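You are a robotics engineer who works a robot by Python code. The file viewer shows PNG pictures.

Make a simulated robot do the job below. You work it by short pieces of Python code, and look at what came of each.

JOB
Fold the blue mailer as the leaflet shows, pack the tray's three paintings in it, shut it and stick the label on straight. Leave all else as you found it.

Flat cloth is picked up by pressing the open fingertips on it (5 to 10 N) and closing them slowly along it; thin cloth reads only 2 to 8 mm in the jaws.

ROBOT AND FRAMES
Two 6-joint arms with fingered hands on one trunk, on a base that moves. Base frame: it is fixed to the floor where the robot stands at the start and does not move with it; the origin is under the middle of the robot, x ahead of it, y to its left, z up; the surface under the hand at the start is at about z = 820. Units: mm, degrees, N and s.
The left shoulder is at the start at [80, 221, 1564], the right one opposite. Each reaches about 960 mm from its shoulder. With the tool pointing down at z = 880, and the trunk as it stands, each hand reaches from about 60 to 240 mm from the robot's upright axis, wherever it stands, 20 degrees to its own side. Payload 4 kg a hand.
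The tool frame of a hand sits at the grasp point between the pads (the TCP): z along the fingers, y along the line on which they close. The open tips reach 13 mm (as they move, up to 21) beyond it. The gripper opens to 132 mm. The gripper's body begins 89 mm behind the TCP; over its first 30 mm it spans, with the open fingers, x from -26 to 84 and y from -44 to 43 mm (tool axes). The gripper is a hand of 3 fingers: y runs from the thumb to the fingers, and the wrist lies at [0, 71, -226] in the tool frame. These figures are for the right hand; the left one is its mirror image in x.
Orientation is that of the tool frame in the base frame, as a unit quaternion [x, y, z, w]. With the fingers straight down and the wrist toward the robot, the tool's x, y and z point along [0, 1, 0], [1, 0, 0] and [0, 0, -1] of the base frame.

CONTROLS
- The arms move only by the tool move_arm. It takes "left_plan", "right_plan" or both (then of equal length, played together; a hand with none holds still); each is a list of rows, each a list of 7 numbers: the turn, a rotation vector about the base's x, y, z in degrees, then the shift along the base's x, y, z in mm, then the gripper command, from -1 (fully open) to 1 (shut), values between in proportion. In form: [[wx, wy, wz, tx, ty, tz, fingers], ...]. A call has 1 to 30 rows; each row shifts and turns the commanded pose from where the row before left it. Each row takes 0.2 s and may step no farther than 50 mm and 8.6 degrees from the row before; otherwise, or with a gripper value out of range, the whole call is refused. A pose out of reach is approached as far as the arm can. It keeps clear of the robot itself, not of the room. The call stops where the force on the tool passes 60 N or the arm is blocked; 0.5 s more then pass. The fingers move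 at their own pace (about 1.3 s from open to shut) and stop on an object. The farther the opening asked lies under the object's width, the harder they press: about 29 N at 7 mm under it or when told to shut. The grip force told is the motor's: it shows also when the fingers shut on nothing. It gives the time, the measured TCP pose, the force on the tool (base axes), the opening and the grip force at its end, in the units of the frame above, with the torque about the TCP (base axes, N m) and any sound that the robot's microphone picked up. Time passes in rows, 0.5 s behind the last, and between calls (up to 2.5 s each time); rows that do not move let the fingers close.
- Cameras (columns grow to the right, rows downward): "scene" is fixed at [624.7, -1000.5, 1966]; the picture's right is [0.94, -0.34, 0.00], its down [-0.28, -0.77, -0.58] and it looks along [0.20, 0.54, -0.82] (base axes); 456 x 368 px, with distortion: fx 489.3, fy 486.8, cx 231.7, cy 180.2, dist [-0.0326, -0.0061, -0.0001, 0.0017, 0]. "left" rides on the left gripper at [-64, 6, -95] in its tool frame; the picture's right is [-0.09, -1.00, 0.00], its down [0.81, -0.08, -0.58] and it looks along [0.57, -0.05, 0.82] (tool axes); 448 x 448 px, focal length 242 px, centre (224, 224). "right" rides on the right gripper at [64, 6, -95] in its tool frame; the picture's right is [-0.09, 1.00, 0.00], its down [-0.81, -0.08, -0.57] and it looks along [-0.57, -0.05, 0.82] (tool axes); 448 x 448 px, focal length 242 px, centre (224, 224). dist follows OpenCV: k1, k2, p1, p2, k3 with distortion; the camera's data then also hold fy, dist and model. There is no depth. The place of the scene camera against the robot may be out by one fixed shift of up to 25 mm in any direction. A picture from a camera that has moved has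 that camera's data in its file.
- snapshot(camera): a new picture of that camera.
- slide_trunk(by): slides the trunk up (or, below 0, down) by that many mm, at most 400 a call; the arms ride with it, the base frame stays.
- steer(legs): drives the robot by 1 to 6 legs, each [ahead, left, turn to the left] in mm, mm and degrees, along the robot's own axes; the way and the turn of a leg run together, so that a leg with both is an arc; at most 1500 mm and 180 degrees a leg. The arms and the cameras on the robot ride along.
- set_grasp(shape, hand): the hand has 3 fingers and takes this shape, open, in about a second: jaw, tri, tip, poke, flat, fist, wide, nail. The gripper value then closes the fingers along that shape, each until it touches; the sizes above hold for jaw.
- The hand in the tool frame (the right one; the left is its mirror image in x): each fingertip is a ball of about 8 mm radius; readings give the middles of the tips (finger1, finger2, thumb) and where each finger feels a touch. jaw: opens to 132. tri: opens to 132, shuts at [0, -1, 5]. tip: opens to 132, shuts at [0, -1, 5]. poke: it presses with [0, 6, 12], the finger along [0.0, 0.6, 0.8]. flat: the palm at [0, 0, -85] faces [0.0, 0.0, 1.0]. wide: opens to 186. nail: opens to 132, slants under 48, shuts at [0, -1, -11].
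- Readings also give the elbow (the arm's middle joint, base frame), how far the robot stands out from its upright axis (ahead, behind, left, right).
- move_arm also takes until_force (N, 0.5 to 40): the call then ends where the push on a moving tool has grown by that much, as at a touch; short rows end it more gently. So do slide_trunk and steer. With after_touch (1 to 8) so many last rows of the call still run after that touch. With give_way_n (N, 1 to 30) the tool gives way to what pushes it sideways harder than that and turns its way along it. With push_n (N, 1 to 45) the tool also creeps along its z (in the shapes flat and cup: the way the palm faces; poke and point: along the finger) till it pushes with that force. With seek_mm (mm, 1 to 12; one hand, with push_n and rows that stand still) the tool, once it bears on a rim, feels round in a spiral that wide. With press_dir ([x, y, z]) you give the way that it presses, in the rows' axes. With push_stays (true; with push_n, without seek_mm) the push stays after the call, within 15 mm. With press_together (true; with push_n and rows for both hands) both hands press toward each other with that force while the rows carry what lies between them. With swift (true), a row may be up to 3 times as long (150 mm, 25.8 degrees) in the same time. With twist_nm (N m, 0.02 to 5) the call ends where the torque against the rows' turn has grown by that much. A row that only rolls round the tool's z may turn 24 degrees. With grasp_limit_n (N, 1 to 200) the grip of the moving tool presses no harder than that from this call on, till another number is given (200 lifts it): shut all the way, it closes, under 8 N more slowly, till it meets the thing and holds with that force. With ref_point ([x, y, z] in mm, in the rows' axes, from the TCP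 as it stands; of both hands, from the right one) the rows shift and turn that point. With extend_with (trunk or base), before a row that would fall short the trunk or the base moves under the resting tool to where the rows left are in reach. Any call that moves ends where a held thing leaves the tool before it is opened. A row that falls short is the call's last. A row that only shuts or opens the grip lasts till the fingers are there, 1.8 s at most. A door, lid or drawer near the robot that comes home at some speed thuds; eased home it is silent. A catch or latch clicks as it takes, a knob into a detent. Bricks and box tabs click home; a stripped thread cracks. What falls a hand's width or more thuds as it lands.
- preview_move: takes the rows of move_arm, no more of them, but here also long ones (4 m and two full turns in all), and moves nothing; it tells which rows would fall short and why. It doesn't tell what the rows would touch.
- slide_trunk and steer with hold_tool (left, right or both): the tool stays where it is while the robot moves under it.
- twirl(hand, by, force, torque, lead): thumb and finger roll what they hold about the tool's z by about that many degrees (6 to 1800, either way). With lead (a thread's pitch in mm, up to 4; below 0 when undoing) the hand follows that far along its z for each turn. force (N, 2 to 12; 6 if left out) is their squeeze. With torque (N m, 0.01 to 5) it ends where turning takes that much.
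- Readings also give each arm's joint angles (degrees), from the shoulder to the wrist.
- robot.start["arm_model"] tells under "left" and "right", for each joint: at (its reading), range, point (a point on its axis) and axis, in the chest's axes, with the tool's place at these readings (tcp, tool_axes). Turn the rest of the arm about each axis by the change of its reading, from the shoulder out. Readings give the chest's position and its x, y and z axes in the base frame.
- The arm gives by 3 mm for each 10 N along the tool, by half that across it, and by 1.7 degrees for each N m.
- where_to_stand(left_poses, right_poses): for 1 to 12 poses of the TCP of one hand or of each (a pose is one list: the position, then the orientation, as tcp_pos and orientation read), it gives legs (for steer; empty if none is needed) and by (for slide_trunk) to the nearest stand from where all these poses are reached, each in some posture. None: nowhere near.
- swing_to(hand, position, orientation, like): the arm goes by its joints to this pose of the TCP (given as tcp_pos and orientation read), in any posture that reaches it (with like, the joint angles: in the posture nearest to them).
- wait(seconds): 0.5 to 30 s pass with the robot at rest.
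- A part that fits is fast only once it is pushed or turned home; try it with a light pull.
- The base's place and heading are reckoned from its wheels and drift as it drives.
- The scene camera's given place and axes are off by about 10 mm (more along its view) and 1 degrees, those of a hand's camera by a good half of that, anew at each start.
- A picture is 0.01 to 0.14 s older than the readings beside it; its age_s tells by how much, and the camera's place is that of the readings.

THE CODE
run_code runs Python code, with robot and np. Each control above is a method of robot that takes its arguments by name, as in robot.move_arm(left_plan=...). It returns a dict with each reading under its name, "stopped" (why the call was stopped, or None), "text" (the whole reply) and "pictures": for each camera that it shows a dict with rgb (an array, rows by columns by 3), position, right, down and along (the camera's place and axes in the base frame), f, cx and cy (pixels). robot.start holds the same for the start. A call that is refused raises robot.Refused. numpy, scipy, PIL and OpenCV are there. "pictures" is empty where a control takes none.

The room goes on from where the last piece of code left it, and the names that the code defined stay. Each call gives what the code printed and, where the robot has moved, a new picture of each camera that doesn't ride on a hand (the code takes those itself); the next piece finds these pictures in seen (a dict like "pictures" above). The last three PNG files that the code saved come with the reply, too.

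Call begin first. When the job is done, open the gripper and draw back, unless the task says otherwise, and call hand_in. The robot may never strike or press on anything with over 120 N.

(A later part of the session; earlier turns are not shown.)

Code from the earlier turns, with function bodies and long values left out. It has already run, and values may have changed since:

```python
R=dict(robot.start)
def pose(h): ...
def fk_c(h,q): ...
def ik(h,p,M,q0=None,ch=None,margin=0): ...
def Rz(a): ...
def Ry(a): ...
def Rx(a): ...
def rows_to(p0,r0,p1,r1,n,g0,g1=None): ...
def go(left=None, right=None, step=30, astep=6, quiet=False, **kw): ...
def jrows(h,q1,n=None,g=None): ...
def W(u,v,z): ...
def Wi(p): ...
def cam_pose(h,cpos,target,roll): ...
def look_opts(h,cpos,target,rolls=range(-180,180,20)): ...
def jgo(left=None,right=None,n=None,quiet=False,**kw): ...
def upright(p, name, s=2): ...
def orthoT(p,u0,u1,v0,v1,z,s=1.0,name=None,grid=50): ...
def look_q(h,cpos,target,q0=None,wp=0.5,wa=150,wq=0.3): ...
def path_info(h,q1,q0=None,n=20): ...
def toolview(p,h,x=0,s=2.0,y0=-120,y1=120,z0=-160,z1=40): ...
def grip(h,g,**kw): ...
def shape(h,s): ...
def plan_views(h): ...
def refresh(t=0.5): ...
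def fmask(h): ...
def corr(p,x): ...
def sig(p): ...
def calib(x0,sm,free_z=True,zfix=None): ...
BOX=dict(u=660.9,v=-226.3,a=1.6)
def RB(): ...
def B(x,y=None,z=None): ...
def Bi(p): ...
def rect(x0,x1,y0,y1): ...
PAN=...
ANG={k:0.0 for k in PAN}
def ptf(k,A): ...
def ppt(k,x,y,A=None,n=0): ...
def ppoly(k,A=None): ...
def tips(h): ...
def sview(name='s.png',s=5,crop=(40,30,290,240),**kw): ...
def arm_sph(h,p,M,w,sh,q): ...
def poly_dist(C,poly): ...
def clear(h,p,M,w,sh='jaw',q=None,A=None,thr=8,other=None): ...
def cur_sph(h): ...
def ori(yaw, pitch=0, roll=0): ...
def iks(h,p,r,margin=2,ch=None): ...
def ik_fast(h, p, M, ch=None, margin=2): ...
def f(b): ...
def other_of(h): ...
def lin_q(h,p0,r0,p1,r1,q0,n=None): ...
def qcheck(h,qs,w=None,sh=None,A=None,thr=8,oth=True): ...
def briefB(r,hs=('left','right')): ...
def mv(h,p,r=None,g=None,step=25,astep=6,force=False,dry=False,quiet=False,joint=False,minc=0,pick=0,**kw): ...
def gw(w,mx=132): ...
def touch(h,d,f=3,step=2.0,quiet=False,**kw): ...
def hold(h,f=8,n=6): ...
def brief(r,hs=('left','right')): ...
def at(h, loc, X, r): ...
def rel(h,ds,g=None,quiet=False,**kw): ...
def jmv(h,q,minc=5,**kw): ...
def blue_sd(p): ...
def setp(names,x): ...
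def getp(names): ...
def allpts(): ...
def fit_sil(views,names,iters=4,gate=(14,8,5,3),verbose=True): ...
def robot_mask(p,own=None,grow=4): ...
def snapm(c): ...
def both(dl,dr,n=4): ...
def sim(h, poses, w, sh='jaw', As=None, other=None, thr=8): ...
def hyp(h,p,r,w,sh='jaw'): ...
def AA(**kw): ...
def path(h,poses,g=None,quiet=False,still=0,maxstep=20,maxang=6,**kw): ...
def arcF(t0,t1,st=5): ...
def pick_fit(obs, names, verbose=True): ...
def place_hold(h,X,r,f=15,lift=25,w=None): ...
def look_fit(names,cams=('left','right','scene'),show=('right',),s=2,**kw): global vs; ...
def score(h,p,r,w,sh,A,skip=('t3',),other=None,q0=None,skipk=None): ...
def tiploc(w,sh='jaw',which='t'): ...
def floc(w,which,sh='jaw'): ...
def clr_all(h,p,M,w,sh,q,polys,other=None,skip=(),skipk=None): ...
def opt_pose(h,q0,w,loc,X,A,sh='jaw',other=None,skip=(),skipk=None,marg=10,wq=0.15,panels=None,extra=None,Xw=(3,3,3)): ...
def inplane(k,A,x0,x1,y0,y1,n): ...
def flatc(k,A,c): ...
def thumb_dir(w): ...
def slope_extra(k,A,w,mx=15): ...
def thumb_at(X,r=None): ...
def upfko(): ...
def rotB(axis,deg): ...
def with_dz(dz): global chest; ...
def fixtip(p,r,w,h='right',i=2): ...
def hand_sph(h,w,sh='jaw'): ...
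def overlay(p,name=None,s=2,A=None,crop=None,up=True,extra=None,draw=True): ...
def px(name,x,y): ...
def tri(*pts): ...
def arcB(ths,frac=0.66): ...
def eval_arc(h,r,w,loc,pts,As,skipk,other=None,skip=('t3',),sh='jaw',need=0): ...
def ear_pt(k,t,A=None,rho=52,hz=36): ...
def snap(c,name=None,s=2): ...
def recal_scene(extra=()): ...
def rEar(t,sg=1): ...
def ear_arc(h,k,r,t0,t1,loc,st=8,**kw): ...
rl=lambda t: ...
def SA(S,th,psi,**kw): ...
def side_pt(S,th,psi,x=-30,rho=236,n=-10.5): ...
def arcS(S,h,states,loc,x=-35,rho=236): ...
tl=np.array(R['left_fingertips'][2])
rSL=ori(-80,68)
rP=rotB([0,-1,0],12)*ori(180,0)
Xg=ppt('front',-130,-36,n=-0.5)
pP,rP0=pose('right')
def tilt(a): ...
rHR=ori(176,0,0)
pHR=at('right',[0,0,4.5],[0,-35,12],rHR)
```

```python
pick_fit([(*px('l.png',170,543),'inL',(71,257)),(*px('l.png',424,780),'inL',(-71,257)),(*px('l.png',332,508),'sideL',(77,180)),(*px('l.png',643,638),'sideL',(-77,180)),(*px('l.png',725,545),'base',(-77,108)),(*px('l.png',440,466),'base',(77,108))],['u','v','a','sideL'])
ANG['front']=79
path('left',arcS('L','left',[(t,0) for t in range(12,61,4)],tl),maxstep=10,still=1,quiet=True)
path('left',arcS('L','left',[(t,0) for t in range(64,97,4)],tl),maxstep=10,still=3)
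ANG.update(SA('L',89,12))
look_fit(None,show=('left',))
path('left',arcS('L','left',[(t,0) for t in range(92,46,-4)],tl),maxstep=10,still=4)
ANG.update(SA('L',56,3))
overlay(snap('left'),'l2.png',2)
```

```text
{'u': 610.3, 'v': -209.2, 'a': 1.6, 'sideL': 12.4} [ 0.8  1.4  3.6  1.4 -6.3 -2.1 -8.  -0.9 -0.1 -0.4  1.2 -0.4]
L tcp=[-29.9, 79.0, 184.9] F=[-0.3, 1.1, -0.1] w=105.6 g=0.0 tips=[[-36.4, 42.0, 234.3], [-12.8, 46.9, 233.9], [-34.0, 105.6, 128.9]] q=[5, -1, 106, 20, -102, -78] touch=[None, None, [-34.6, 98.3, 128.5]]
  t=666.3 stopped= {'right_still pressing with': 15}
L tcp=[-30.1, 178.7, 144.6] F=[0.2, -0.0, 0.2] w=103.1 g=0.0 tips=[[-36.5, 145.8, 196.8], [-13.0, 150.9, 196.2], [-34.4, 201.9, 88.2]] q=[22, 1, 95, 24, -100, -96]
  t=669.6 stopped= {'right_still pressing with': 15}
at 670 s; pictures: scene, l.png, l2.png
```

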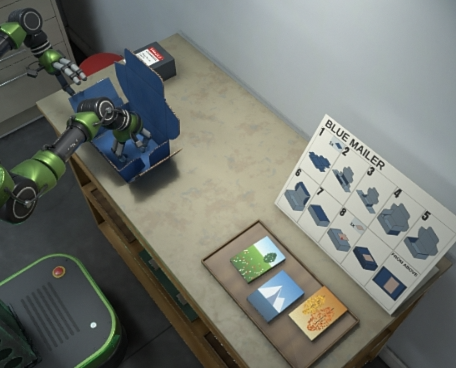

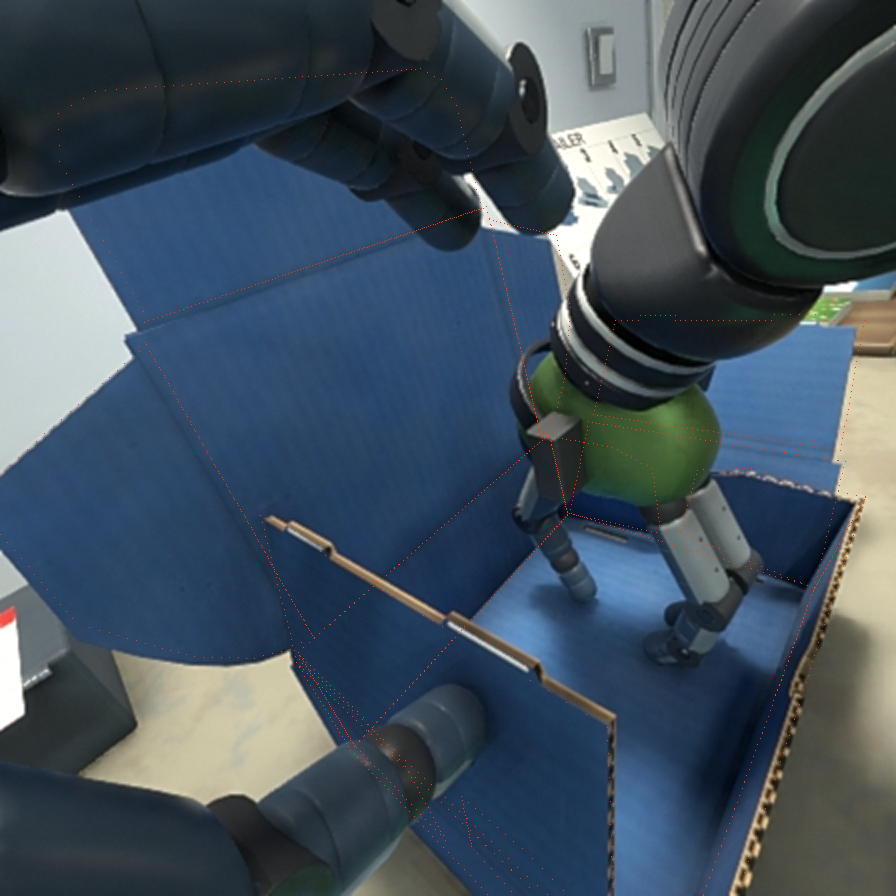

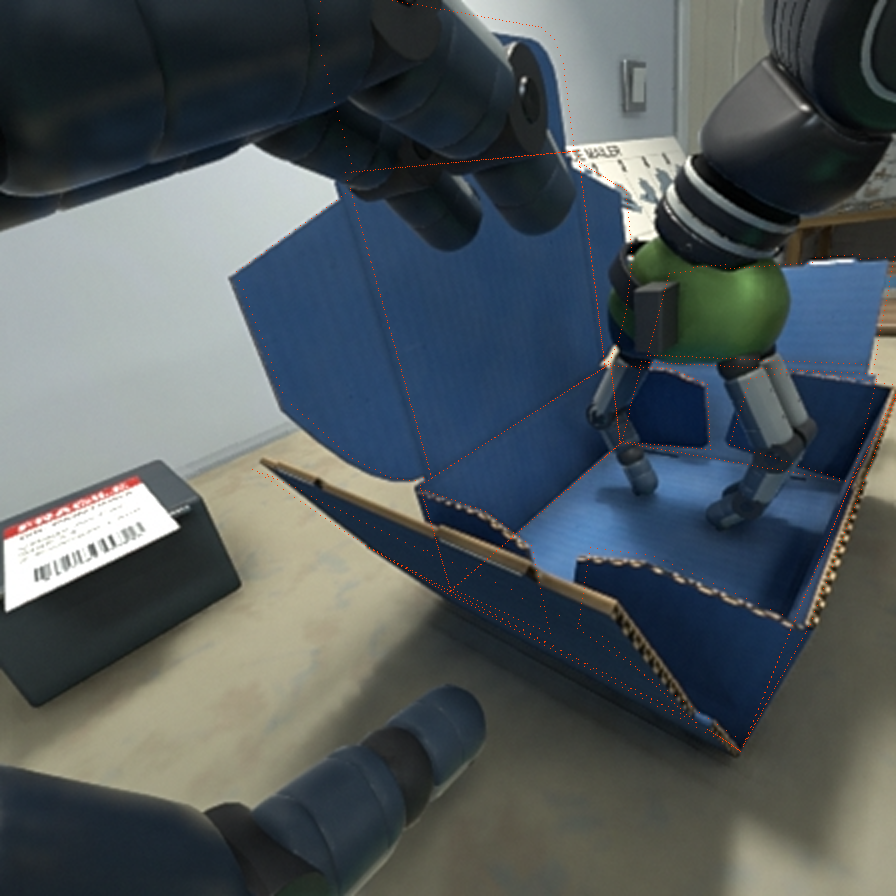

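```python
import inspect
refresh()
print(BOX, ANG)
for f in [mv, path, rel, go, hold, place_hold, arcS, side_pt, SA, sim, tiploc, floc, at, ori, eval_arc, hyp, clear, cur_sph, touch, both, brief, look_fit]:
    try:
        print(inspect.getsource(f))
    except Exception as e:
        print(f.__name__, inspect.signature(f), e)
```

```text
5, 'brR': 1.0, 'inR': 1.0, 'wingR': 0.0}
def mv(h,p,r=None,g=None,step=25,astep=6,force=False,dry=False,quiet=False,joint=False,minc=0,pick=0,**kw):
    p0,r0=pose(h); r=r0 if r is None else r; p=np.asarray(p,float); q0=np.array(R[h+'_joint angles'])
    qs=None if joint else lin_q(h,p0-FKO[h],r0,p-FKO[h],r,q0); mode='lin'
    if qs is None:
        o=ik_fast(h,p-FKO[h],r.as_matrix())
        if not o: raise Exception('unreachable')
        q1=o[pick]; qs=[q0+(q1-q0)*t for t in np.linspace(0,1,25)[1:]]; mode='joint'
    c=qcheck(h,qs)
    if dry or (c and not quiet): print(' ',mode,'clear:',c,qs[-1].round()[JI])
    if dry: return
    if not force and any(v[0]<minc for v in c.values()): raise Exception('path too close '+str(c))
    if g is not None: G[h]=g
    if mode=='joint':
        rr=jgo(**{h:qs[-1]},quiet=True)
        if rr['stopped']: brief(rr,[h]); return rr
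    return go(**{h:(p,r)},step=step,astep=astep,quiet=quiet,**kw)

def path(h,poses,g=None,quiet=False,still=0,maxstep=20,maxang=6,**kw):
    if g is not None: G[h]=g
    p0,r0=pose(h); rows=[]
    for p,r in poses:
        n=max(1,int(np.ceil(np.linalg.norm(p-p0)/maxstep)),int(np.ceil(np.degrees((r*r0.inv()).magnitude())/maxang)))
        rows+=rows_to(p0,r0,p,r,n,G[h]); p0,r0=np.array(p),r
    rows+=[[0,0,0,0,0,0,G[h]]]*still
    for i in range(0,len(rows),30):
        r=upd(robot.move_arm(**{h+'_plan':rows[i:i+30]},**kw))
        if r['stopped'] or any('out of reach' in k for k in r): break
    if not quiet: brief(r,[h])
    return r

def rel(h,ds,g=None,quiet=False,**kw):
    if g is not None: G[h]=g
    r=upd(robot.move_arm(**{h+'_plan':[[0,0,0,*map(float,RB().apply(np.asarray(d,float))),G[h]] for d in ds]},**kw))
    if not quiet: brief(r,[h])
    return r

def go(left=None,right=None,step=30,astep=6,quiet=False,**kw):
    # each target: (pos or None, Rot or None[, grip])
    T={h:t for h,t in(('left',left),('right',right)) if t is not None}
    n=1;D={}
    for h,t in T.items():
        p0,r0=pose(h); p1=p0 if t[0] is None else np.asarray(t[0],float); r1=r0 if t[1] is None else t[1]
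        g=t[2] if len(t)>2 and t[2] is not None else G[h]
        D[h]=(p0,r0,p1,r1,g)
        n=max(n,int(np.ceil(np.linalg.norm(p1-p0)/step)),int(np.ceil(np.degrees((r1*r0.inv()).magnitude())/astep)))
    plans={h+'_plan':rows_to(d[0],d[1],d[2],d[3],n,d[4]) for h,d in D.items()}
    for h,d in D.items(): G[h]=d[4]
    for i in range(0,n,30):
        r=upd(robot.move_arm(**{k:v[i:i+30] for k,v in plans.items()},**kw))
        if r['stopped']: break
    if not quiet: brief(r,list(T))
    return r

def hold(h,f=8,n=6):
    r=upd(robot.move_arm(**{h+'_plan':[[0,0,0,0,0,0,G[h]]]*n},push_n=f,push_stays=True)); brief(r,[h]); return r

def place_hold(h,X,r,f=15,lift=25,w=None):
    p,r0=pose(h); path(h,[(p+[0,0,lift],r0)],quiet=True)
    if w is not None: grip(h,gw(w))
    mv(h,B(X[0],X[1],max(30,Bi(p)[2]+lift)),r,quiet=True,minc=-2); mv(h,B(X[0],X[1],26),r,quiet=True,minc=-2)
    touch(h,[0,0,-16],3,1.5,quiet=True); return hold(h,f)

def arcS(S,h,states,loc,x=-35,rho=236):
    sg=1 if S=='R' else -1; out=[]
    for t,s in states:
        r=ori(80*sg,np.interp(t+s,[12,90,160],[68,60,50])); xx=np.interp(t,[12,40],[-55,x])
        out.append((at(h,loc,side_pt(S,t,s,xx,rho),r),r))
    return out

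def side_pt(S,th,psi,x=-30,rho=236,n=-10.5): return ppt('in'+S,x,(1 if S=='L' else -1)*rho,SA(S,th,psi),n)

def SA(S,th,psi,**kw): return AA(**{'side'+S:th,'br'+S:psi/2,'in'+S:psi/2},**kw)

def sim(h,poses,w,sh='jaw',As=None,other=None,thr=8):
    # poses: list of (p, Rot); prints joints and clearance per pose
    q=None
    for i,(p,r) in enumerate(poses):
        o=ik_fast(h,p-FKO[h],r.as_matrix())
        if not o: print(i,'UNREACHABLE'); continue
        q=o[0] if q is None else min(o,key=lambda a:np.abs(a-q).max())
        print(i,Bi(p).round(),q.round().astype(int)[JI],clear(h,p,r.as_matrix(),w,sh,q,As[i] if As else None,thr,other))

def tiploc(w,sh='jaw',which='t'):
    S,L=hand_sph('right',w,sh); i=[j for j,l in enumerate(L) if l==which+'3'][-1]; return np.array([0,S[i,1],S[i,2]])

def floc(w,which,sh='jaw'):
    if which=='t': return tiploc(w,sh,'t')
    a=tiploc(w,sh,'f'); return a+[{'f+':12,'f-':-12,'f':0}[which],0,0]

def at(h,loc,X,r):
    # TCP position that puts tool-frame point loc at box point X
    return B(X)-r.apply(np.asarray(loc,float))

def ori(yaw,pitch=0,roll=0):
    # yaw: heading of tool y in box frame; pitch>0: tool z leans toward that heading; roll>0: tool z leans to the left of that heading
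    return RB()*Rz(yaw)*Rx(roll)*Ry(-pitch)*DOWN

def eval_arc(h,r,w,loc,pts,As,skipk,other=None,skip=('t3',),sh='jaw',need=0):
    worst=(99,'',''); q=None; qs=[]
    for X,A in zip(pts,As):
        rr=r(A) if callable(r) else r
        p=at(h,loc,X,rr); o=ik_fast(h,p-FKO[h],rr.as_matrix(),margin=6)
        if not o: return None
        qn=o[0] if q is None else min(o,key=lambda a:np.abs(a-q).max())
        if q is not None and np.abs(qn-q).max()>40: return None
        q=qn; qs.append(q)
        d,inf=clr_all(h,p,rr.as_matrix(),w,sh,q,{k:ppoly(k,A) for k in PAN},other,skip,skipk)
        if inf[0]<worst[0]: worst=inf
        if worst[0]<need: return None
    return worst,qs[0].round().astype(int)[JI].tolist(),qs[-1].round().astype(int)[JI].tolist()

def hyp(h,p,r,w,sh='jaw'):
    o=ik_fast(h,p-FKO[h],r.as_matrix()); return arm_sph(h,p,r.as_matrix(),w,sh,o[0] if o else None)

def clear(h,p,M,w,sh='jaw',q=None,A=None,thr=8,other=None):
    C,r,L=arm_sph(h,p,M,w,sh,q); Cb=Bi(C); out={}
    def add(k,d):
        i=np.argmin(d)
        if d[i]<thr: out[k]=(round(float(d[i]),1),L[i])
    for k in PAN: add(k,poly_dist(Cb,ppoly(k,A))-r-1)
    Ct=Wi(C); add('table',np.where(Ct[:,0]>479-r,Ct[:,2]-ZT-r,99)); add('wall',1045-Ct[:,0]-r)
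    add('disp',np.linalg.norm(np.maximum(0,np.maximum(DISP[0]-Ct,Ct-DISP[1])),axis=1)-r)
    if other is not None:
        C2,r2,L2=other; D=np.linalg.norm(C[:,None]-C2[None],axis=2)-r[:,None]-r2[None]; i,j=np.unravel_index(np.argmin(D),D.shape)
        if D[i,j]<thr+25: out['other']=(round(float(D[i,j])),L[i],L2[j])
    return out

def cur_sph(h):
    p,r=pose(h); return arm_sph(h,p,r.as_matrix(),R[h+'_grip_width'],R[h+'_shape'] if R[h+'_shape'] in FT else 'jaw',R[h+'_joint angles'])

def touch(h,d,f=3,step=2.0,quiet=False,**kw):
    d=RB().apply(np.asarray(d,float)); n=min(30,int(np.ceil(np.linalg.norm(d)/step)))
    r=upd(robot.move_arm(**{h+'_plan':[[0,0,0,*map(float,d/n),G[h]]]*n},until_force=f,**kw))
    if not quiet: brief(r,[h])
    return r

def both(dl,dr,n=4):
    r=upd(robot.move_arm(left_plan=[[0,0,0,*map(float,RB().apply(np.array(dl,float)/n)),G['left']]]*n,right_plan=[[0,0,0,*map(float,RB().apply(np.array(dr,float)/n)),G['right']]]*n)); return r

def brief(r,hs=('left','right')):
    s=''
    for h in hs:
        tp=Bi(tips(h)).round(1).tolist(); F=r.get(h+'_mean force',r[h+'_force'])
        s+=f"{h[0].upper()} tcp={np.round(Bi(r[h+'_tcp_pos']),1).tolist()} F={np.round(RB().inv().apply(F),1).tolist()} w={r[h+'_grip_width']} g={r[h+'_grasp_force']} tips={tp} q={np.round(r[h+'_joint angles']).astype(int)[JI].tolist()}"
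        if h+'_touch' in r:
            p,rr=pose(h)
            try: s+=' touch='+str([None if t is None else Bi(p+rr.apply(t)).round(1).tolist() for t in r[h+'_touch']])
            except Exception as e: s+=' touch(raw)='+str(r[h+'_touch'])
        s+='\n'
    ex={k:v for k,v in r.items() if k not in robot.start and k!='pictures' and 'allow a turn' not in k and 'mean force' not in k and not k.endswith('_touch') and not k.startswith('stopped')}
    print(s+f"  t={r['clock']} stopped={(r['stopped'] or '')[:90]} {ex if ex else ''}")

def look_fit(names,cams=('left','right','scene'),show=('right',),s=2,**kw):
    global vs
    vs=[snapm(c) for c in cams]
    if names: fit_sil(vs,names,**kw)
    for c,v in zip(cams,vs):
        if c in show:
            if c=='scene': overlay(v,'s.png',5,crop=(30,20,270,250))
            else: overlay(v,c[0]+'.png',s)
at 670 s; pictures: scene
```

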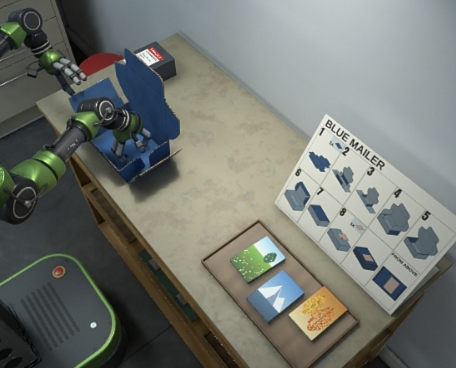

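```python
print(BOX, ANG)
print({k:v for k,v in PAN.items()})
brief(R)
look_fit(None,show=('left','right','scene'))
```

```text
{'u': 610.3100515621729, 'v': -209.1785120498011, 'a': 1.5791623670701378} {'base': 0.0, 'front': 79, 'back': 85.5, 'lid': 0, 'tuck': 0.0, 'feL': 92, 'beL': 89, 'sideL': 56, 'brL': 1.5, 'inL': 1.5, 'wingL': 0.0, 'feR': 92, 'beR': 90, 'sideR': 55, 'brR': 1.0, 'inR': 1.0, 'wingR': 0.0}
{'base': (None, None, None, [(-77, -108.5), (77, -108.5), (77, 108.5), (-77, 108.5)]), 'front': ('base', (-77, 0), (0, 1, 0), [(-77, -106), (-147, -106), (-147, 106), (-77, 106)]), 'back': ('base', (77, 0), (0, -1, 0), [(77, -106), (148, -106), (148, 106), (77, 106)]), 'lid': ('back', (148, 0), (0, -1, 0), [(148, -97), (300, -97), (300, 97), (148, 97)]), 'tuck': ('lid', (300, 0), (0, -1, 0), [(300, -92.5), (350, -92.5), (362, -86), (367, -73), (367, 73), (362, 86), (350, 92.5), (300, 92.5)]), 'feL': ('front', (0, 106), (1, 0, 0), [(-79, 106), (-80, 177.5), (-131, 177.5), (-143, 153), (-146, 106)]), 'beL': ('back', (0, 106), (1, 0, 0), [(79, 106), (80, 177.5), (131, 177.5), (143, 153), (146, 106)]), 'sideL': ('base', (0, 108.5), (1, 0, 0), [(-77, 108.5), (77, 108.5), (77, 180), (-77, 180)]), 'brL': ('sideL', (0, 180), (1, 0, 0), [(-74, 180), (74, 180), (74, 186), (-74, 186)]), 'inL': ('brL', (0, 186), (1, 0, 0), [(-74, 186), (-71, 257), (-54, 257), (-53, 260.5), (-29, 260.5), (-28, 257), (28, 257), (29, 260.5), (53, 260.5), (54, 257), (71, 257), (74, 186)]), 'wingL': ('lid', (0, 97), (1, 0, 0), [(150, 97), (152, 108), (161, 122), (180, 139), (215, 158), (221, 160), (270, 160), (293, 97)]), 'feR': ('front', (0, -106), (-1, 0, 0), [(-79, -106), (-80, -177.5), (-131, -177.5), (-143, -153), (-146, -106)]), 'beR': ('back', (0, -106), (-1, 0, 0), [(79, -106), (80, -177.5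), (131, -177.5), (143, -153), (146, -106)]), 'sideR': ('base', (0, -108.5), (-1, 0, 0), [(-77, -108.5), (77, -108.5), (77, -180), (-77, -180)]), 'brR': ('sideR', (0, -180), (-1, 0, 0), [(-74, -180), (74, -180), (74, -186), (-74, -186)]), 'inR': ('brR', (0, -186), (-1, 0, 0), [(-74, -186), (-71, -257), (-54, -257), (-53, -260.5), (-29, -260.5), (-28, -257), (28, -257), (29, -260.5), (53, -260.5), (54, -257), (71, -257), (74, -186)]), 'wingR': ('lid', (0, -97), (-1, 0, 0), [(150, -97), (152, -108), (161, -122), (180, -139), (215, -158), (221, -160), (270, -160), (293, -97)])}
L tcp=[-30.2, 178.7, 144.6] F=[0.1, -0.1, -0.2] w=103.1 g=0.1 tips=[[-36.6, 145.7, 196.8], [-13.1, 150.9, 196.1], [-34.6, 201.8, 88.2]] q=[22, 1, 95, 24, -100, -96] touch=[None, None, [-34.7, 193.3, 86.8]]
R tcp=[-2.3, -35.5, 17.4] F=[-0.8, -0.1, 14.5] w=41.5 g=0.7 tips=[[-29.2, -45.0, 13.6], [-26.7, -21.8, 13.1], [24.6, -37.6, 14.9]] q=[-30, 7, 77, -26, -51, -138] touch=[[-28.0, -46.5, 5.1], [-26.6, -23.3, 3.3], [26.5, -37.8, 4.0]]
  t=670.1 stopped= {'left hand out of reach, approached as far as the arm can': 'row 1 (row 1: joint 5 at its end (1 is at the shoulder); short by 21.0 mm and 5.0 degrees)', 'right hand out of reach, approached as far as the arm can': 'row 11 (row 11: joint 5 at its end (1 is at the shoulder); short by 13.0 mm and 0.0 degrees)', 'left_still pressing with': 15, 'right_still pressing with': 15}
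at 670 s; pictures: l.png, r.png, s.png
```

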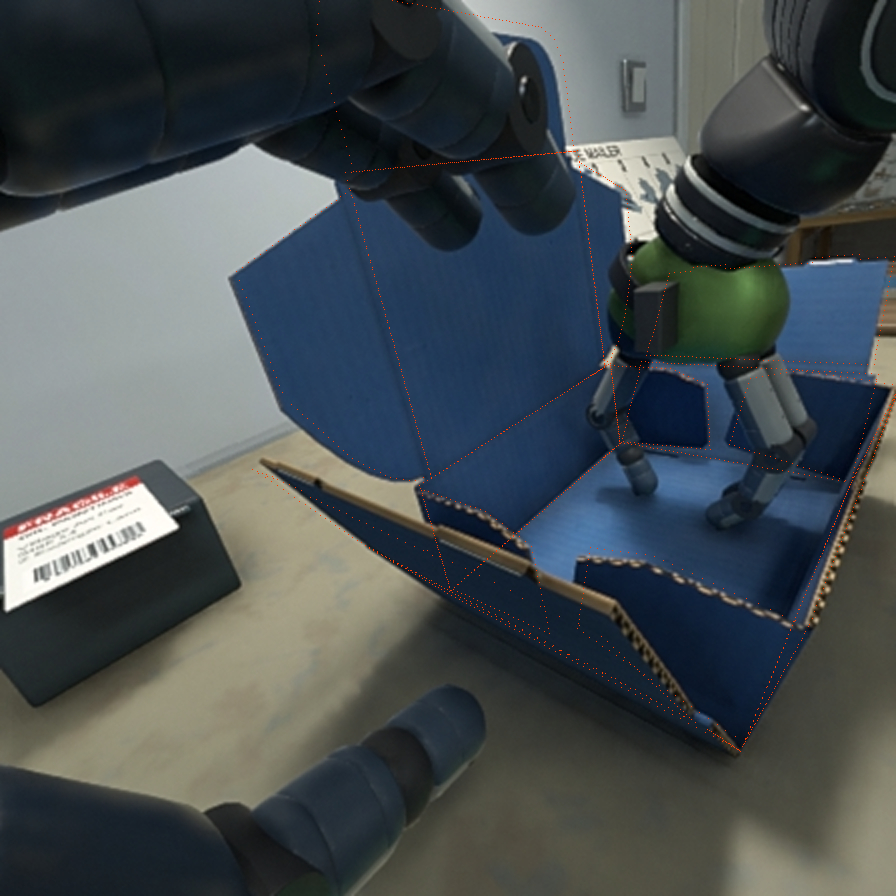

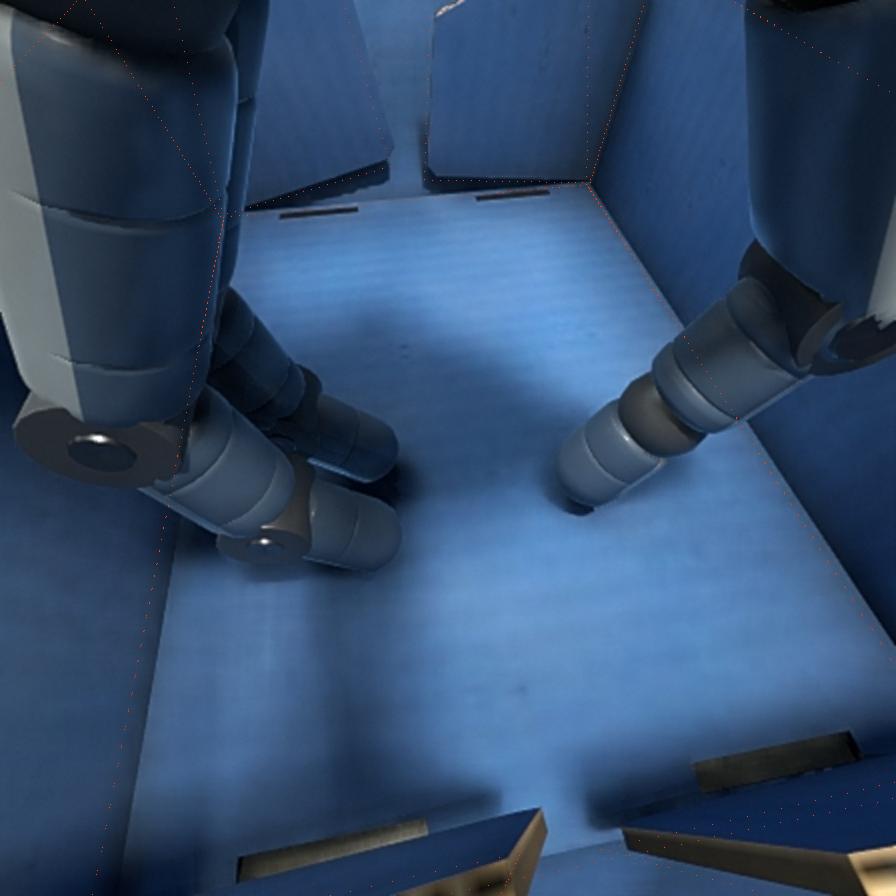

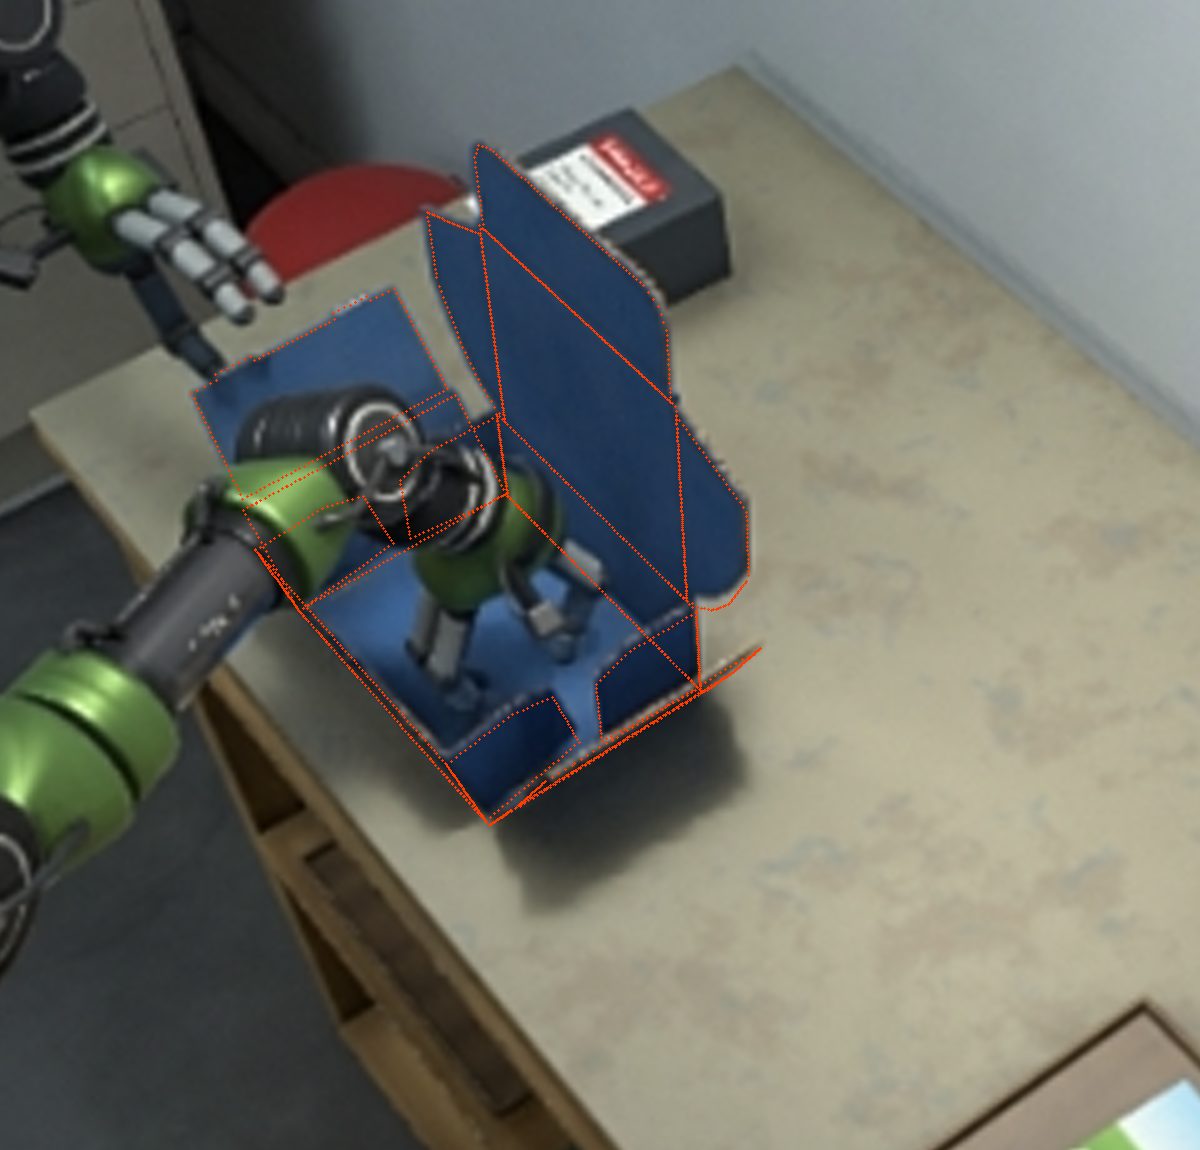

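```python
for w in (0,10,20,40,60,80,105): print(w,tiploc(w).round(1),floc(w,'f').round(1))
def roll_pose(S,h,th,psi,w,x=-15,rho=238,yt=118.5,pmax=62,pit=None):
    sg=1 if S=='L' else -1
    F=side_pt(S,th,psi,x,rho,-9.5)
    lf=floc(w,'f'); lt=tiploc(w); D=np.linalg.norm(lf-lt)
    dy=yt-sg*F[1]
    p=np.degrees(np.arccos(np.clip(dy/D,-1,1))) if pit is None else pit
    p=min(p,pmax)
    r=ori(-90*sg,p); P=at(h,lf,F,r)
    return P,r,F,Bi(P+r.apply(lt)),p
ST=[(56,3,60),(70,3,60),(90,3,60),(90,25,60),(90,45,60),(90,60,60),(90,75,60),(90,90,60),(90,105,57),(90,120,53),(90,135,45),(90,150,34),(90,165,22),(90,180,9)]
for hy,hl in ((-60,8),(-70,10)):
  rh=ori(176,0,hl); 
  print('holder',hy,Bi(B(0,hy,17)+rh.apply([0,0,-200])).round()); sim('right',[(B(0,hy,19),rh)],42,As=[SA('L',90,90)])
  oth=hyp('right',B(0,hy,19),rh,42)
  for th,ps,w in ST:
    P,r,F,T,p=roll_pose('L','left',th,ps,w)
    print(th,ps,w,'F',F.round()[1:],'T',T.round()[1:],'p',round(p),end=' | ')
    sim('left',[(P,r)],w,As=[SA('L',th,ps)],other=oth,thr=6)
```

```text
0 [ 0. -5.  3.] [0. 6. 4.]
10 [  0.  -11.    3.2] [ 0.  11.3  4.2]
20 [  0.  -17.    3.4] [ 0.  16.7  4.4]
40 [  0.  -29.    3.9] [ 0.  27.3  4.9]
60 [  0.  -39.4   4. ] [ 0.  37.6  5. ]
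80 [  0.  -49.3   4. ] [ 0.  47.7  5. ]
105 [  0.  -61.7   4. ] [ 0.  60.3  5. ]
holder -60 [  2. -32. 215.]
0 [ -0. -60.  19.] [ -30    8   76  -31  -56 -140] {'base': (1.1, 'f3'), 'table': (4.1, 'f3')}
56 3 60 F [187. 106.] T [224.  38.] p 62 | 0 [-15. 209.  75.] [  23   11   73   20  -92 -112] {'inL': (-5.4, 'f2')}
70 3 60 F [159. 122.] T [196.  54.] p 62 | 0 [-15. 181.  91.] [  20    9   78   21  -94 -108] {'inL': (-0.1, 'f2')}
90 3 60 F [115. 132.] T [152.  64.] p 62 | 0 [-15. 137. 101.] [  14    7   82   21  -94 -101] {'inL': (0.2, 'f3')}
90 25 60 F [ 94. 131.] T [131.  63.] p 62 | 0 [-15. 116. 100.] [ 11   6  83  22 -93 -99] {'inL': (0.2, 'f3')}
90 45 60 F [ 76. 123.] T [119.  59.] p 57 | 0 [-15. 101.  94.] [  7   5  85  17 -92 -94] {'sideL': (1.5, 't3'), 'inL': (0.2, 'f3'), 'other': (28, 'f3', 'cam')}
90 60 60 F [ 65. 113.] T [119.  58.] p 46 | 0 [-15.  95.  89.] [  1   5  89   6 -94 -89] {'sideL': (1.4, 't3'), 'inL': (0.2, 'f3'), 'other': (17, 'f3', 'cam')}
90 75 60 F [ 57. 101.] T [119.  55.] p 37 | 0 [-15.  90.  82.] [ -4   5  90  -3 -96 -84] {'sideL': (1.3, 't3'), 'inL': (0.2, 'f3'), 'other': (6, 'f2', 'cam')}
90 90 60 F [52. 87.] T [119.  49.] p 31 | 0 [-15.  87.  72.] [ -8   6  89  -9 -96 -81] {'sideL': (1.2, 't3'), 'inL': (0.2, 'f3'), 'other': (0, 'f2', 'cam')}
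90 105 57 F [51. 73.] T [119.  43.] p 24 | 0 [-15.  86.  63.] [-12   7  87 -15 -97 -78] {'feL': (6.0, 't3'), 'sideL': (1.1, 't3'), 'inL': (0.2, 'f3'), 'other': (-1, 'f2', 'cam')}
90 120 53 F [54. 59.] T [119.  34.] p 22 | 0 [-15.  87.  51.] [-13   7  84 -18 -96 -76] {'feL': (5.9, 't3'), 'sideL': (1.1, 't3'), 'inL': (0.2, 'f3'), 'other': (0, 'f1', 'cam')}
90 135 45 F [59. 46.] T [119.  28.] p 18 | 0 [-15.  90.  41.] [-15   8  82 -21 -96 -75] {'feL': (5.8, 't3'), 'sideL': (1.0, 't3'), 'inL': (0.2, 'f3'), 'other': (2, 'f1', 'cam')}
90 150 34 F [68. 35.] T [118.  36.] p 0 | 0 [-15.  93.  40.] [ -23   12   74  -37 -103  -68] {'feL': (5.1, 't3'), 'sideL': (0.2, 't3'), 'inL': (0.2, 'f3'), 'other': (-37, 'whouse', 'whouse')}
90 165 22 F [80. 27.] T [116.  28.] p 0 | 0 [-15.  98.  31.] [ -22   12   73  -37 -102  -68] {'feL': (2.8, 't3'), 'sideL': (-2.0, 't3'), 'inL': (0.2, 'f3'), 'other': (-36, 'whouse', 'whouse')}
90 180 9 F [93. 22.] T [114.  22.] p 0 | 0 [-15. 104.  26.] [ -22   12   72  -37 -101  -68] {'feL': (1.2, 't3'), 'sideL': (-3.6, 't3'), 'inL': (0.2, 'f3'), 'other': (-34, 'whouse', 'whouse')}
holder -70 [  2. -35. 214.]
0 [ -0. -70.  19.] [ -30    8   76  -33  -56 -140] {'base': (0.8, 'f3'), 'table': (3.8, 'f3')}
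56 3 60 F [187. 106.] T [224.  38.] p 62 | 0 [-15. 209.  75.] [  23   11   73   20  -92 -112] {'inL': (-5.4, 'f2')}
70 3 60 F [159. 122.] T [196.  54.] p 62 | 0 [-15. 181.  91.] [  20    9   78   21  -94 -108] {'inL': (-0.1, 'f2')}
90 3 60 F [115. 132.] T [152.  64.] p 62 | 0 [-15. 137. 101.] [  14    7   82   21  -94 -101] {'inL': (0.2, 'f3')}
90 25 60 F [ 94. 131.] T [131.  63.] p 62 | 0 [-15. 116. 100.] [ 11   6  83  22 -93 -99] {'inL': (0.2, 'f3')}
90 45 60 F [ 76. 123.] T [119.  59.] p 57 | 0 [-15. 101.  94.] [  7   5  85  17 -92 -94] {'sideL': (1.5, 't3'), 'inL': (0.2, 'f3')}
90 60 60 F [ 65. 113.] T [119.  58.] p 46 | 0 [-15.  95.  89.] [  1   5  89   6 -94 -89] {'sideL': (1.4, 't3'), 'inL': (0.2, 'f3'), 'other': (24, 'f3', 'cam')}
90 75 60 F [ 57. 101.] T [119.  55.] p 37 | 0 [-15.  90.  82.] [ -4   5  90  -3 -96 -84] {'sideL': (1.3, 't3'), 'inL': (0.2, 'f3'), 'other': (12, 'f2', 'cam')}
90 90 60 F [52. 87.] T [119.  49.] p 31 | 0 [-15.  87.  72.] [ -8   6  89  -9 -96 -81] {'sideL': (1.2, 't3'), 'inL': (0.2, 'f3'), 'other': (5, 'f2', 'cam')}
90 105 57 F [51. 73.] T [119.  43.] p 24 | 0 [-15.  86.  63.] [-12   7  87 -15 -97 -78] {'feL': (6.0, 't3'), 'sideL': (1.1, 't3'), 'inL': (0.2, 'f3'), 'other': (5, 'f2', 'cam')}
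90 120 53 F [54. 59.] T [119.  34.] p 22 | 0 [-15.  87.  51.] [-13   7  84 -18 -96 -76] {'feL': (5.9, 't3'), 'sideL': (1.1, 't3'), 'inL': (0.2, 'f3'), 'other': (6, 'f1', 'cam')}
90 135 45 F [59. 46.] T [119.  28.] p 18 | 0 [-15.  90.  41.] [-15   8  82 -21 -96 -75] {'feL': (5.8, 't3'), 'sideL': (1.0, 't3'), 'inL': (0.2, 'f3'), 'other': (7, 'f1', 'cam')}
90 150 34 F [68. 35.] T [118.  36.] p 0 | 0 [-15.  93.  40.] [ -23   12   74  -37 -103  -68] {'feL': (5.1, 't3'), 'sideL': (0.2, 't3'), 'inL': (0.2, 'f3'), 'other': (-36, 'whouse', 'whouse')}
90 165 22 F [80. 27.] T [116.  28.] p 0 | 0 [-15.  98.  31.] [ -22   12   73  -37 -102  -68] {'feL': (2.8, 't3'), 'sideL': (-2.0, 't3'), 'inL': (0.2, 'f3'), 'other': (-35, 'whouse', 'whouse')}
90 180 9 F [93. 22.] T [114.  22.] p 0 | 0 [-15. 104.  26.] [ -22   12   72  -37 -101  -68] {'feL': (1.2, 't3'), 'sideL': (-3.6, 't3'), 'inL': (0.2, 'f3'), 'other': (-33, 'whouse', 'whouse')}
at 670 s; pictures: none, as the robot has not moved
```

```python
ST=[(90,45,60,None),(90,60,60,None),(90,75,60,None),(90,90,60,None),(90,105,57,None),(90,120,53,None),(90,135,45,None),(90,150,36,14),(90,165,24,12),(90,180,14,10)]
for hy,hl in ((-55,-10),(-62,-8)):
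  rh=ori(176,0,hl); 
  print('holder',hy,Bi(B(0,hy,17)+rh.apply([0,0,-200])).round()); sim('right',[(B(0,hy,19),rh)],42,As=[SA('L',90,90)],thr=15)
  oth=hyp('right',B(0,hy,19),rh,42)
  for th,ps,w,pt in ST:
    P,r,F,T,p=roll_pose('L','left',th,ps,w,pit=pt)
    print(th,ps,w,'F',F.round()[1:],'T',T.round()[1:],'p',round(p),end=' | ')
    sim('left',[(P,r)],w,As=[SA('L',th,ps)],other=oth,thr=4)
```

```text
holder -55 [ -2. -90. 214.]
0 [  0. -55.  19.] [ -22    3   82  -11  -45 -147] {'base': (0.8, 'f3'), 'back': (14.7, 't1'), 'table': (3.8, 'f3')}
90 45 60 F [ 76. 123.] T [119.  59.] p 57 | 0 [-15. 101.  94.] [  7   5  85  17 -92 -94] {'sideL': (1.5, 't3'), 'inL': (0.2, 'f3')}
90 60 60 F [ 65. 113.] T [119.  58.] p 46 | 0 [-15.  95.  89.] [  1   5  89   6 -94 -89] {'sideL': (1.4, 't3'), 'inL': (0.2, 'f3')}
90 75 60 F [ 57. 101.] T [119.  55.] p 37 | 0 [-15.  90.  82.] [ -4   5  90  -3 -96 -84] {'sideL': (1.3, 't3'), 'inL': (0.2, 'f3')}
90 90 60 F [52. 87.] T [119.  49.] p 31 | 0 [-15.  87.  72.] [ -8   6  89  -9 -96 -81] {'sideL': (1.2, 't3'), 'inL': (0.2, 'f3')}
90 105 57 F [51. 73.] T [119.  43.] p 24 | 0 [-15.  86.  63.] [-12   7  87 -15 -97 -78] {'sideL': (1.1, 't3'), 'inL': (0.2, 'f3')}
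90 120 53 F [54. 59.] T [119.  34.] p 22 | 0 [-15.  87.  51.] [-13   7  84 -18 -96 -76] {'sideL': (1.1, 't3'), 'inL': (0.2, 'f3')}
90 135 45 F [59. 46.] T [119.  28.] p 18 | 0 [-15.  90.  41.] [-15   8  82 -21 -96 -75] {'sideL': (1.0, 't3'), 'inL': (0.2, 'f3')}
90 150 36 F [68. 35.] T [119.  23.] p 14 | 0 [-15.  94.  33.] [-16   9  80 -25 -97 -73] {'sideL': (1.2, 't3'), 'inL': (0.2, 'f3')}
90 165 24 F [80. 27.] T [117.  20.] p 12 | 0 [-15.  99.  27.] [-16   9  78 -27 -96 -72] {'sideL': (-0.3, 't3'), 'inL': (0.2, 'f3')}
90 180 14 F [93. 22.] T [120.  18.] p 10 | 0 [-15. 107.  23.] [-16   9  77 -28 -96 -72] {'feL': (1.8, 'f3'), 'sideL': (1.8, 't3'), 'inL': (0.2, 'f3')}
holder -62 [ -2. -90. 215.]
0 [  0. -62.  19.] [ -22    3   82  -13  -46 -147] {'base': (1.1, 'f3'), 'back': (14.6, 't1'), 'feR': (14.8, 'f1'), 'table': (4.1, 'f3')}
90 45 60 F [ 76. 123.] T [119.  59.] p 57 | 0 [-15. 101.  94.] [  7   5  85  17 -92 -94] {'sideL': (1.5, 't3'), 'inL': (0.2, 'f3')}
90 60 60 F [ 65. 113.] T [119.  58.] p 46 | 0 [-15.  95.  89.] [  1   5  89   6 -94 -89] {'sideL': (1.4, 't3'), 'inL': (0.2, 'f3')}
90 75 60 F [ 57. 101.] T [119.  55.] p 37 | 0 [-15.  90.  82.] [ -4   5  90  -3 -96 -84] {'sideL': (1.3, 't3'), 'inL': (0.2, 'f3')}
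90 90 60 F [52. 87.] T [119.  49.] p 31 | 0 [-15.  87.  72.] [ -8   6  89  -9 -96 -81] {'sideL': (1.2, 't3'), 'inL': (0.2, 'f3')}
90 105 57 F [51. 73.] T [119.  43.] p 24 | 0 [-15.  86.  63.] [-12   7  87 -15 -97 -78] {'sideL': (1.1, 't3'), 'inL': (0.2, 'f3')}
90 120 53 F [54. 59.] T [119.  34.] p 22 | 0 [-15.  87.  51.] [-13   7  84 -18 -96 -76] {'sideL': (1.1, 't3'), 'inL': (0.2, 'f3')}
90 135 45 F [59. 46.] T [119.  28.] p 18 | 0 [-15.  90.  41.] [-15   8  82 -21 -96 -75] {'sideL': (1.0, 't3'), 'inL': (0.2, 'f3')}
90 150 36 F [68. 35.] T [119.  23.] p 14 | 0 [-15.  94.  33.] [-16   9  80 -25 -97 -73] {'sideL': (1.2, 't3'), 'inL': (0.2, 'f3')}
90 165 24 F [80. 27.] T [117.  20.] p 12 | 0 [-15.  99.  27.] [-16   9  78 -27 -96 -72] {'sideL': (-0.3, 't3'), 'inL': (0.2, 'f3')}
90 180 14 F [93. 22.] T [120.  18.] p 10 | 0 [-15. 107.  23.] [-16   9  77 -28 -96 -72] {'feL': (1.8, 'f3'), 'sideL': (1.8, 't3'), 'inL': (0.2, 'f3')}
at 670 s; pictures: none, as the robot has not moved
```

```python
for k in [k for k in R if k.endswith('_touch') or 'out of reach' in k or 'still pressing' in k]: R.pop(k)
place_hold('right',(0,-56),ori(176,0,-8),f=18,lift=15)
p,r=pose('left')
mv('left',p+RB().apply([10,85,0]),ori(-90,62),minc=-1)
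grip('left',gw(60))
lf=floc(60,'f'); r=ori(-90,62)
mv('left',at('left',lf,(-15,222,108),r),r,minc=2)
look_fit(None,show=('left','scene'))
```

```text
R tcp=[2.8, -56.0, 17.5] F=[-1.7, -3.3, 13.2] w=44.3 g=0.1 tips=[[-27.9, -64.8, 12.1], [-26.4, -41.5, 14.0], [33.8, -57.3, 13.3]] q=[-23, 4, 80, -14, -46, -146] touch=[[-28.6, -67.8, 2.4], None, [35.1, -61.6, 3.4]]
  t=675.6 stopped= {'right_still pressing with': 18}
L tcp=[-23.2, 262.4, 145.1] F=[0.3, -0.0, -0.3] w=103.1 g=0.1 tips=[[-35.5, 229.2, 196.1], [-11.4, 230.3, 195.6], [-23.3, 287.9, 89.6]] q=[30, 12, 83, 20, -104, -114]
  t=677.0 stopped= {'right_still pressing with': 18}
L tcp=[-17.4, 246.3, 77.9] F=[-0.3, -0.3, 0.1] w=59.9 g=0.0 tips=[[-28.4, 223.9, 109.6], [-5.6, 224.1, 109.4], [-17.6, 261.2, 41.9]] q=[28, 13, 70, 20, -93, -116]
  t=680.2 stopped= {'right_still pressing with': 18}
Traceback (most recent call last):
  File "code104", line 8, in <module>
    look_fit(None,show=('left','scene'))
    ~~~~~~~~^^^^^^^^^^^^^^^^^^^^^^^^^^^^
  File "code52", line 4, in look_fit
    vs=[snapm(c) for c in cams]
        ~~~~~^^^
  File "code44", line 16, in snapm
    p=snap(c); p['mask']=robot_mask(p,c); return p
  File "code81", line 9, in snap
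    P[c]=p
    ~^^^
IndexError: only integers, slices (`:`), ellipsis (`...`), numpy.newaxis (`None`) and integer or boolean arrays are valid indices
at 680 s; pictures: scene
```

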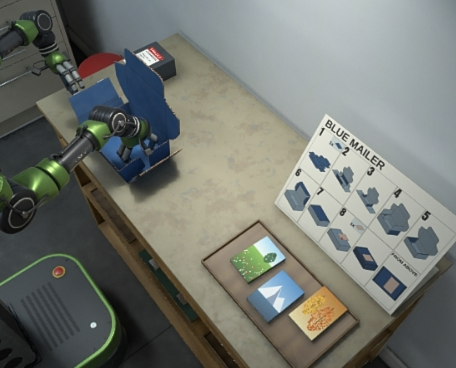

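```python
P={}
import types
used=set()
def names(co):
    s=set(co.co_names)
    for c in co.co_consts:
        if isinstance(c,types.CodeType): s|=names(c)
    return s
for n_,f_ in list(globals().items()):
    if isinstance(f_,types.FunctionType) and f_.__globals__ is globals(): used|=names(f_.__code__)
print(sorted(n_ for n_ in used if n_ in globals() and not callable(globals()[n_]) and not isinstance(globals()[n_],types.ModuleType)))
look_fit(None,show=('left','scene'))
```

```text
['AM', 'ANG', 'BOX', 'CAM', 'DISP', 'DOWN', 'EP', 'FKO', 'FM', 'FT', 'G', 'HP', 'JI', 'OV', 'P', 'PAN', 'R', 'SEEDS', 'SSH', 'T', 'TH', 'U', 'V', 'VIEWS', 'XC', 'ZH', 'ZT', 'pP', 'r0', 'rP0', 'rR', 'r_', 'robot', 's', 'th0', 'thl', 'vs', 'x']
at 680 s; pictures: l.png, s.png
```

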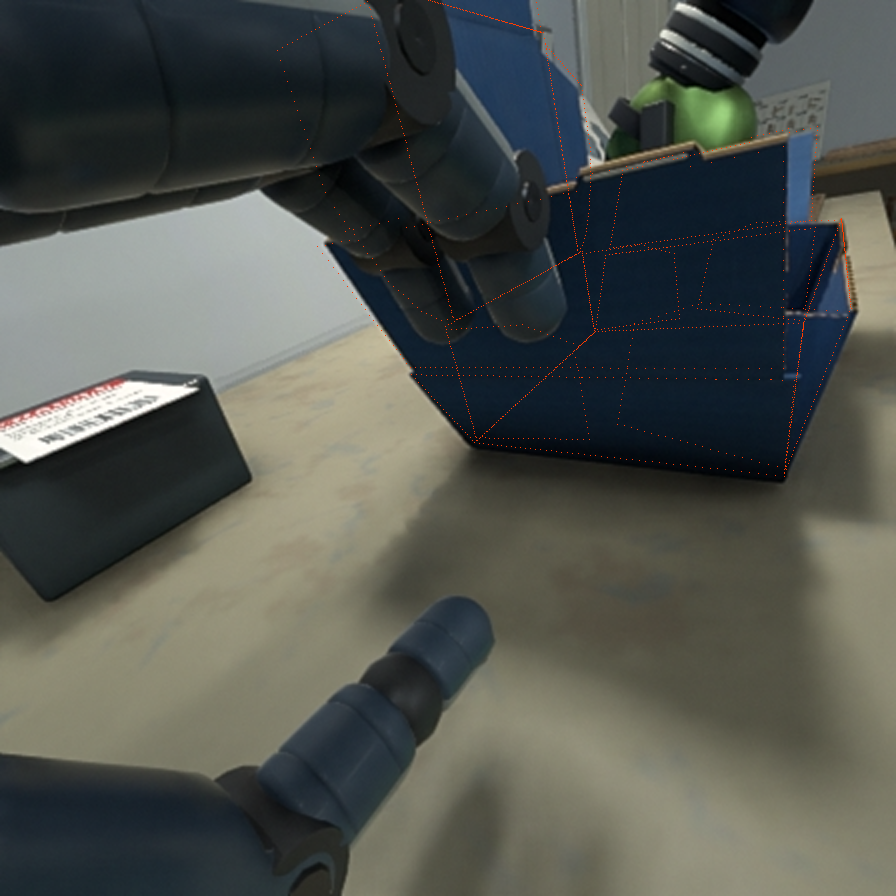

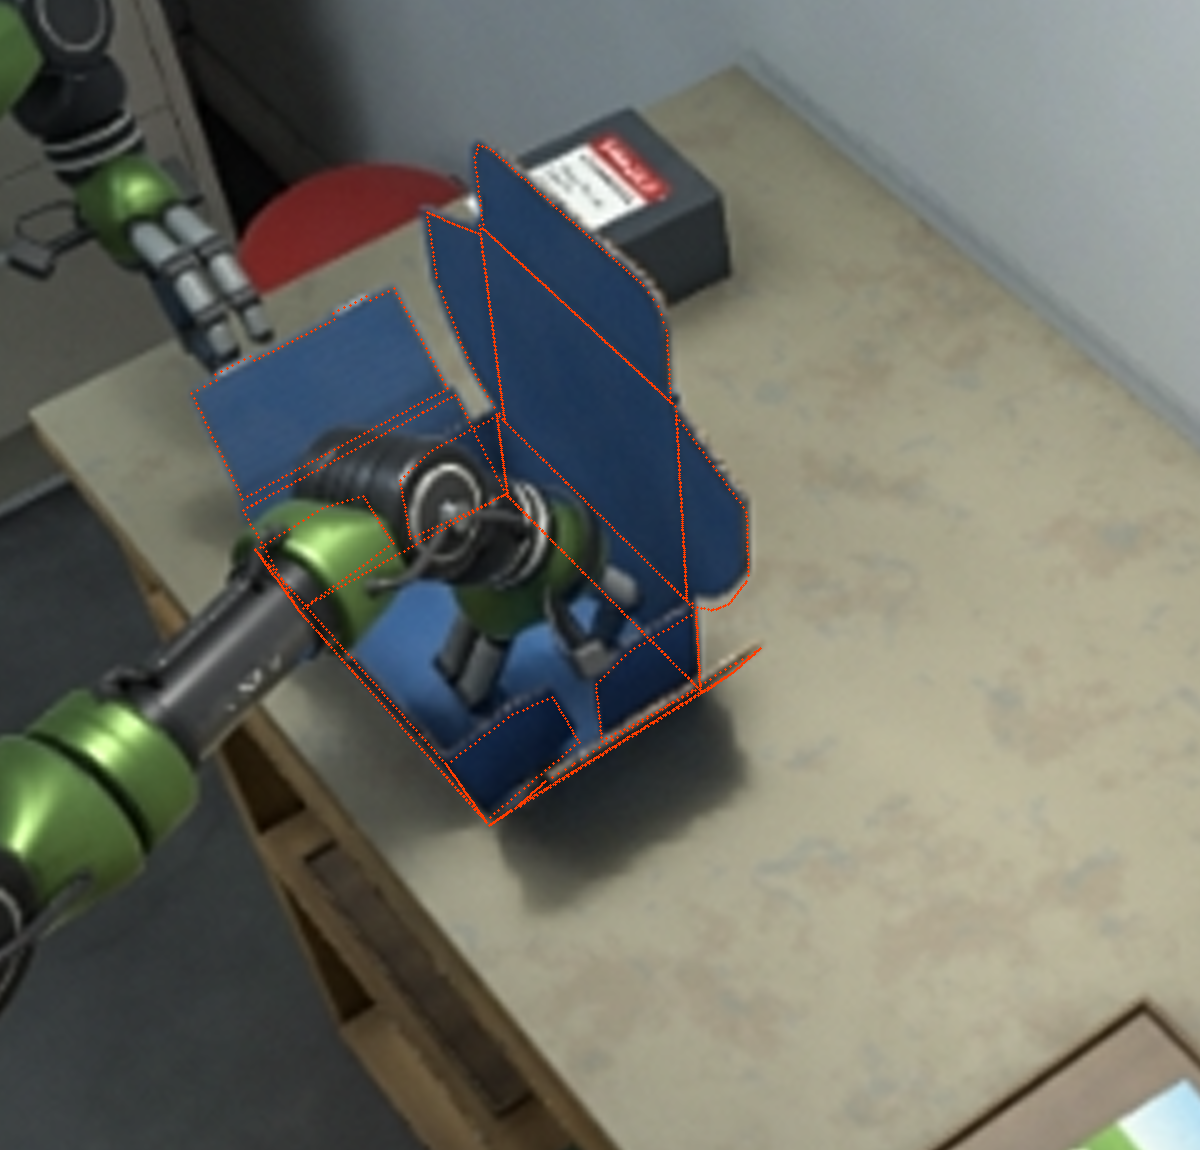

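```python
def do_roll(S,h,states,w,x=-13,uf=10,**kw):
    ps=[roll_pose(S,h,t,s,w,x=x,**kw)[:2] for t,s in states]
    rr=path(h,ps,maxstep=8,maxang=4,until_force=uf)
    t,s=states[-1]; ANG.update({'side'+S:t,'br'+S:s/2,'in'+S:s/2}); return rr
do_roll('L','left',[(52,3),(60,3),(70,3),(80,3),(90,3)],60)
do_roll('L','left',[(90,15),(90,25),(90,35),(90,45)],60)
look_fit(None,show=('left','right','scene'))
```

```text
L tcp=[-8.6, 137.7, 101.2] F=[0.7, 0.6, 0.8] w=59.8 g=0.0 tips=[[-19.6, 115.2, 132.9], [3.2, 115.4, 132.7], [-8.8, 152.5, 65.2]] q=[14, 8, 81, 21, -93, -101] touch=[None, [1.0, 107.7, 127.5], None]
  t=685.4 stopped= {'right_still pressing with': 18}
L tcp=[-13.4, 102.0, 94.3] F=[1.4, 4.4, 2.3] w=59.7 g=0.1 tips=[[-24.9, 76.9, 123.8], [-2.1, 77.0, 123.8], [-13.2, 120.0, 59.7]] q=[7, 5, 85, 17, -91, -95] touch=[[-27.1, 69.7, 118.6], None, [-13.3, 112.3, 59.3]]
  t=687.7 stopped= {'right_still pressing with': 18}
at 688 s; pictures: scene, l.png, r.png, s.png
```

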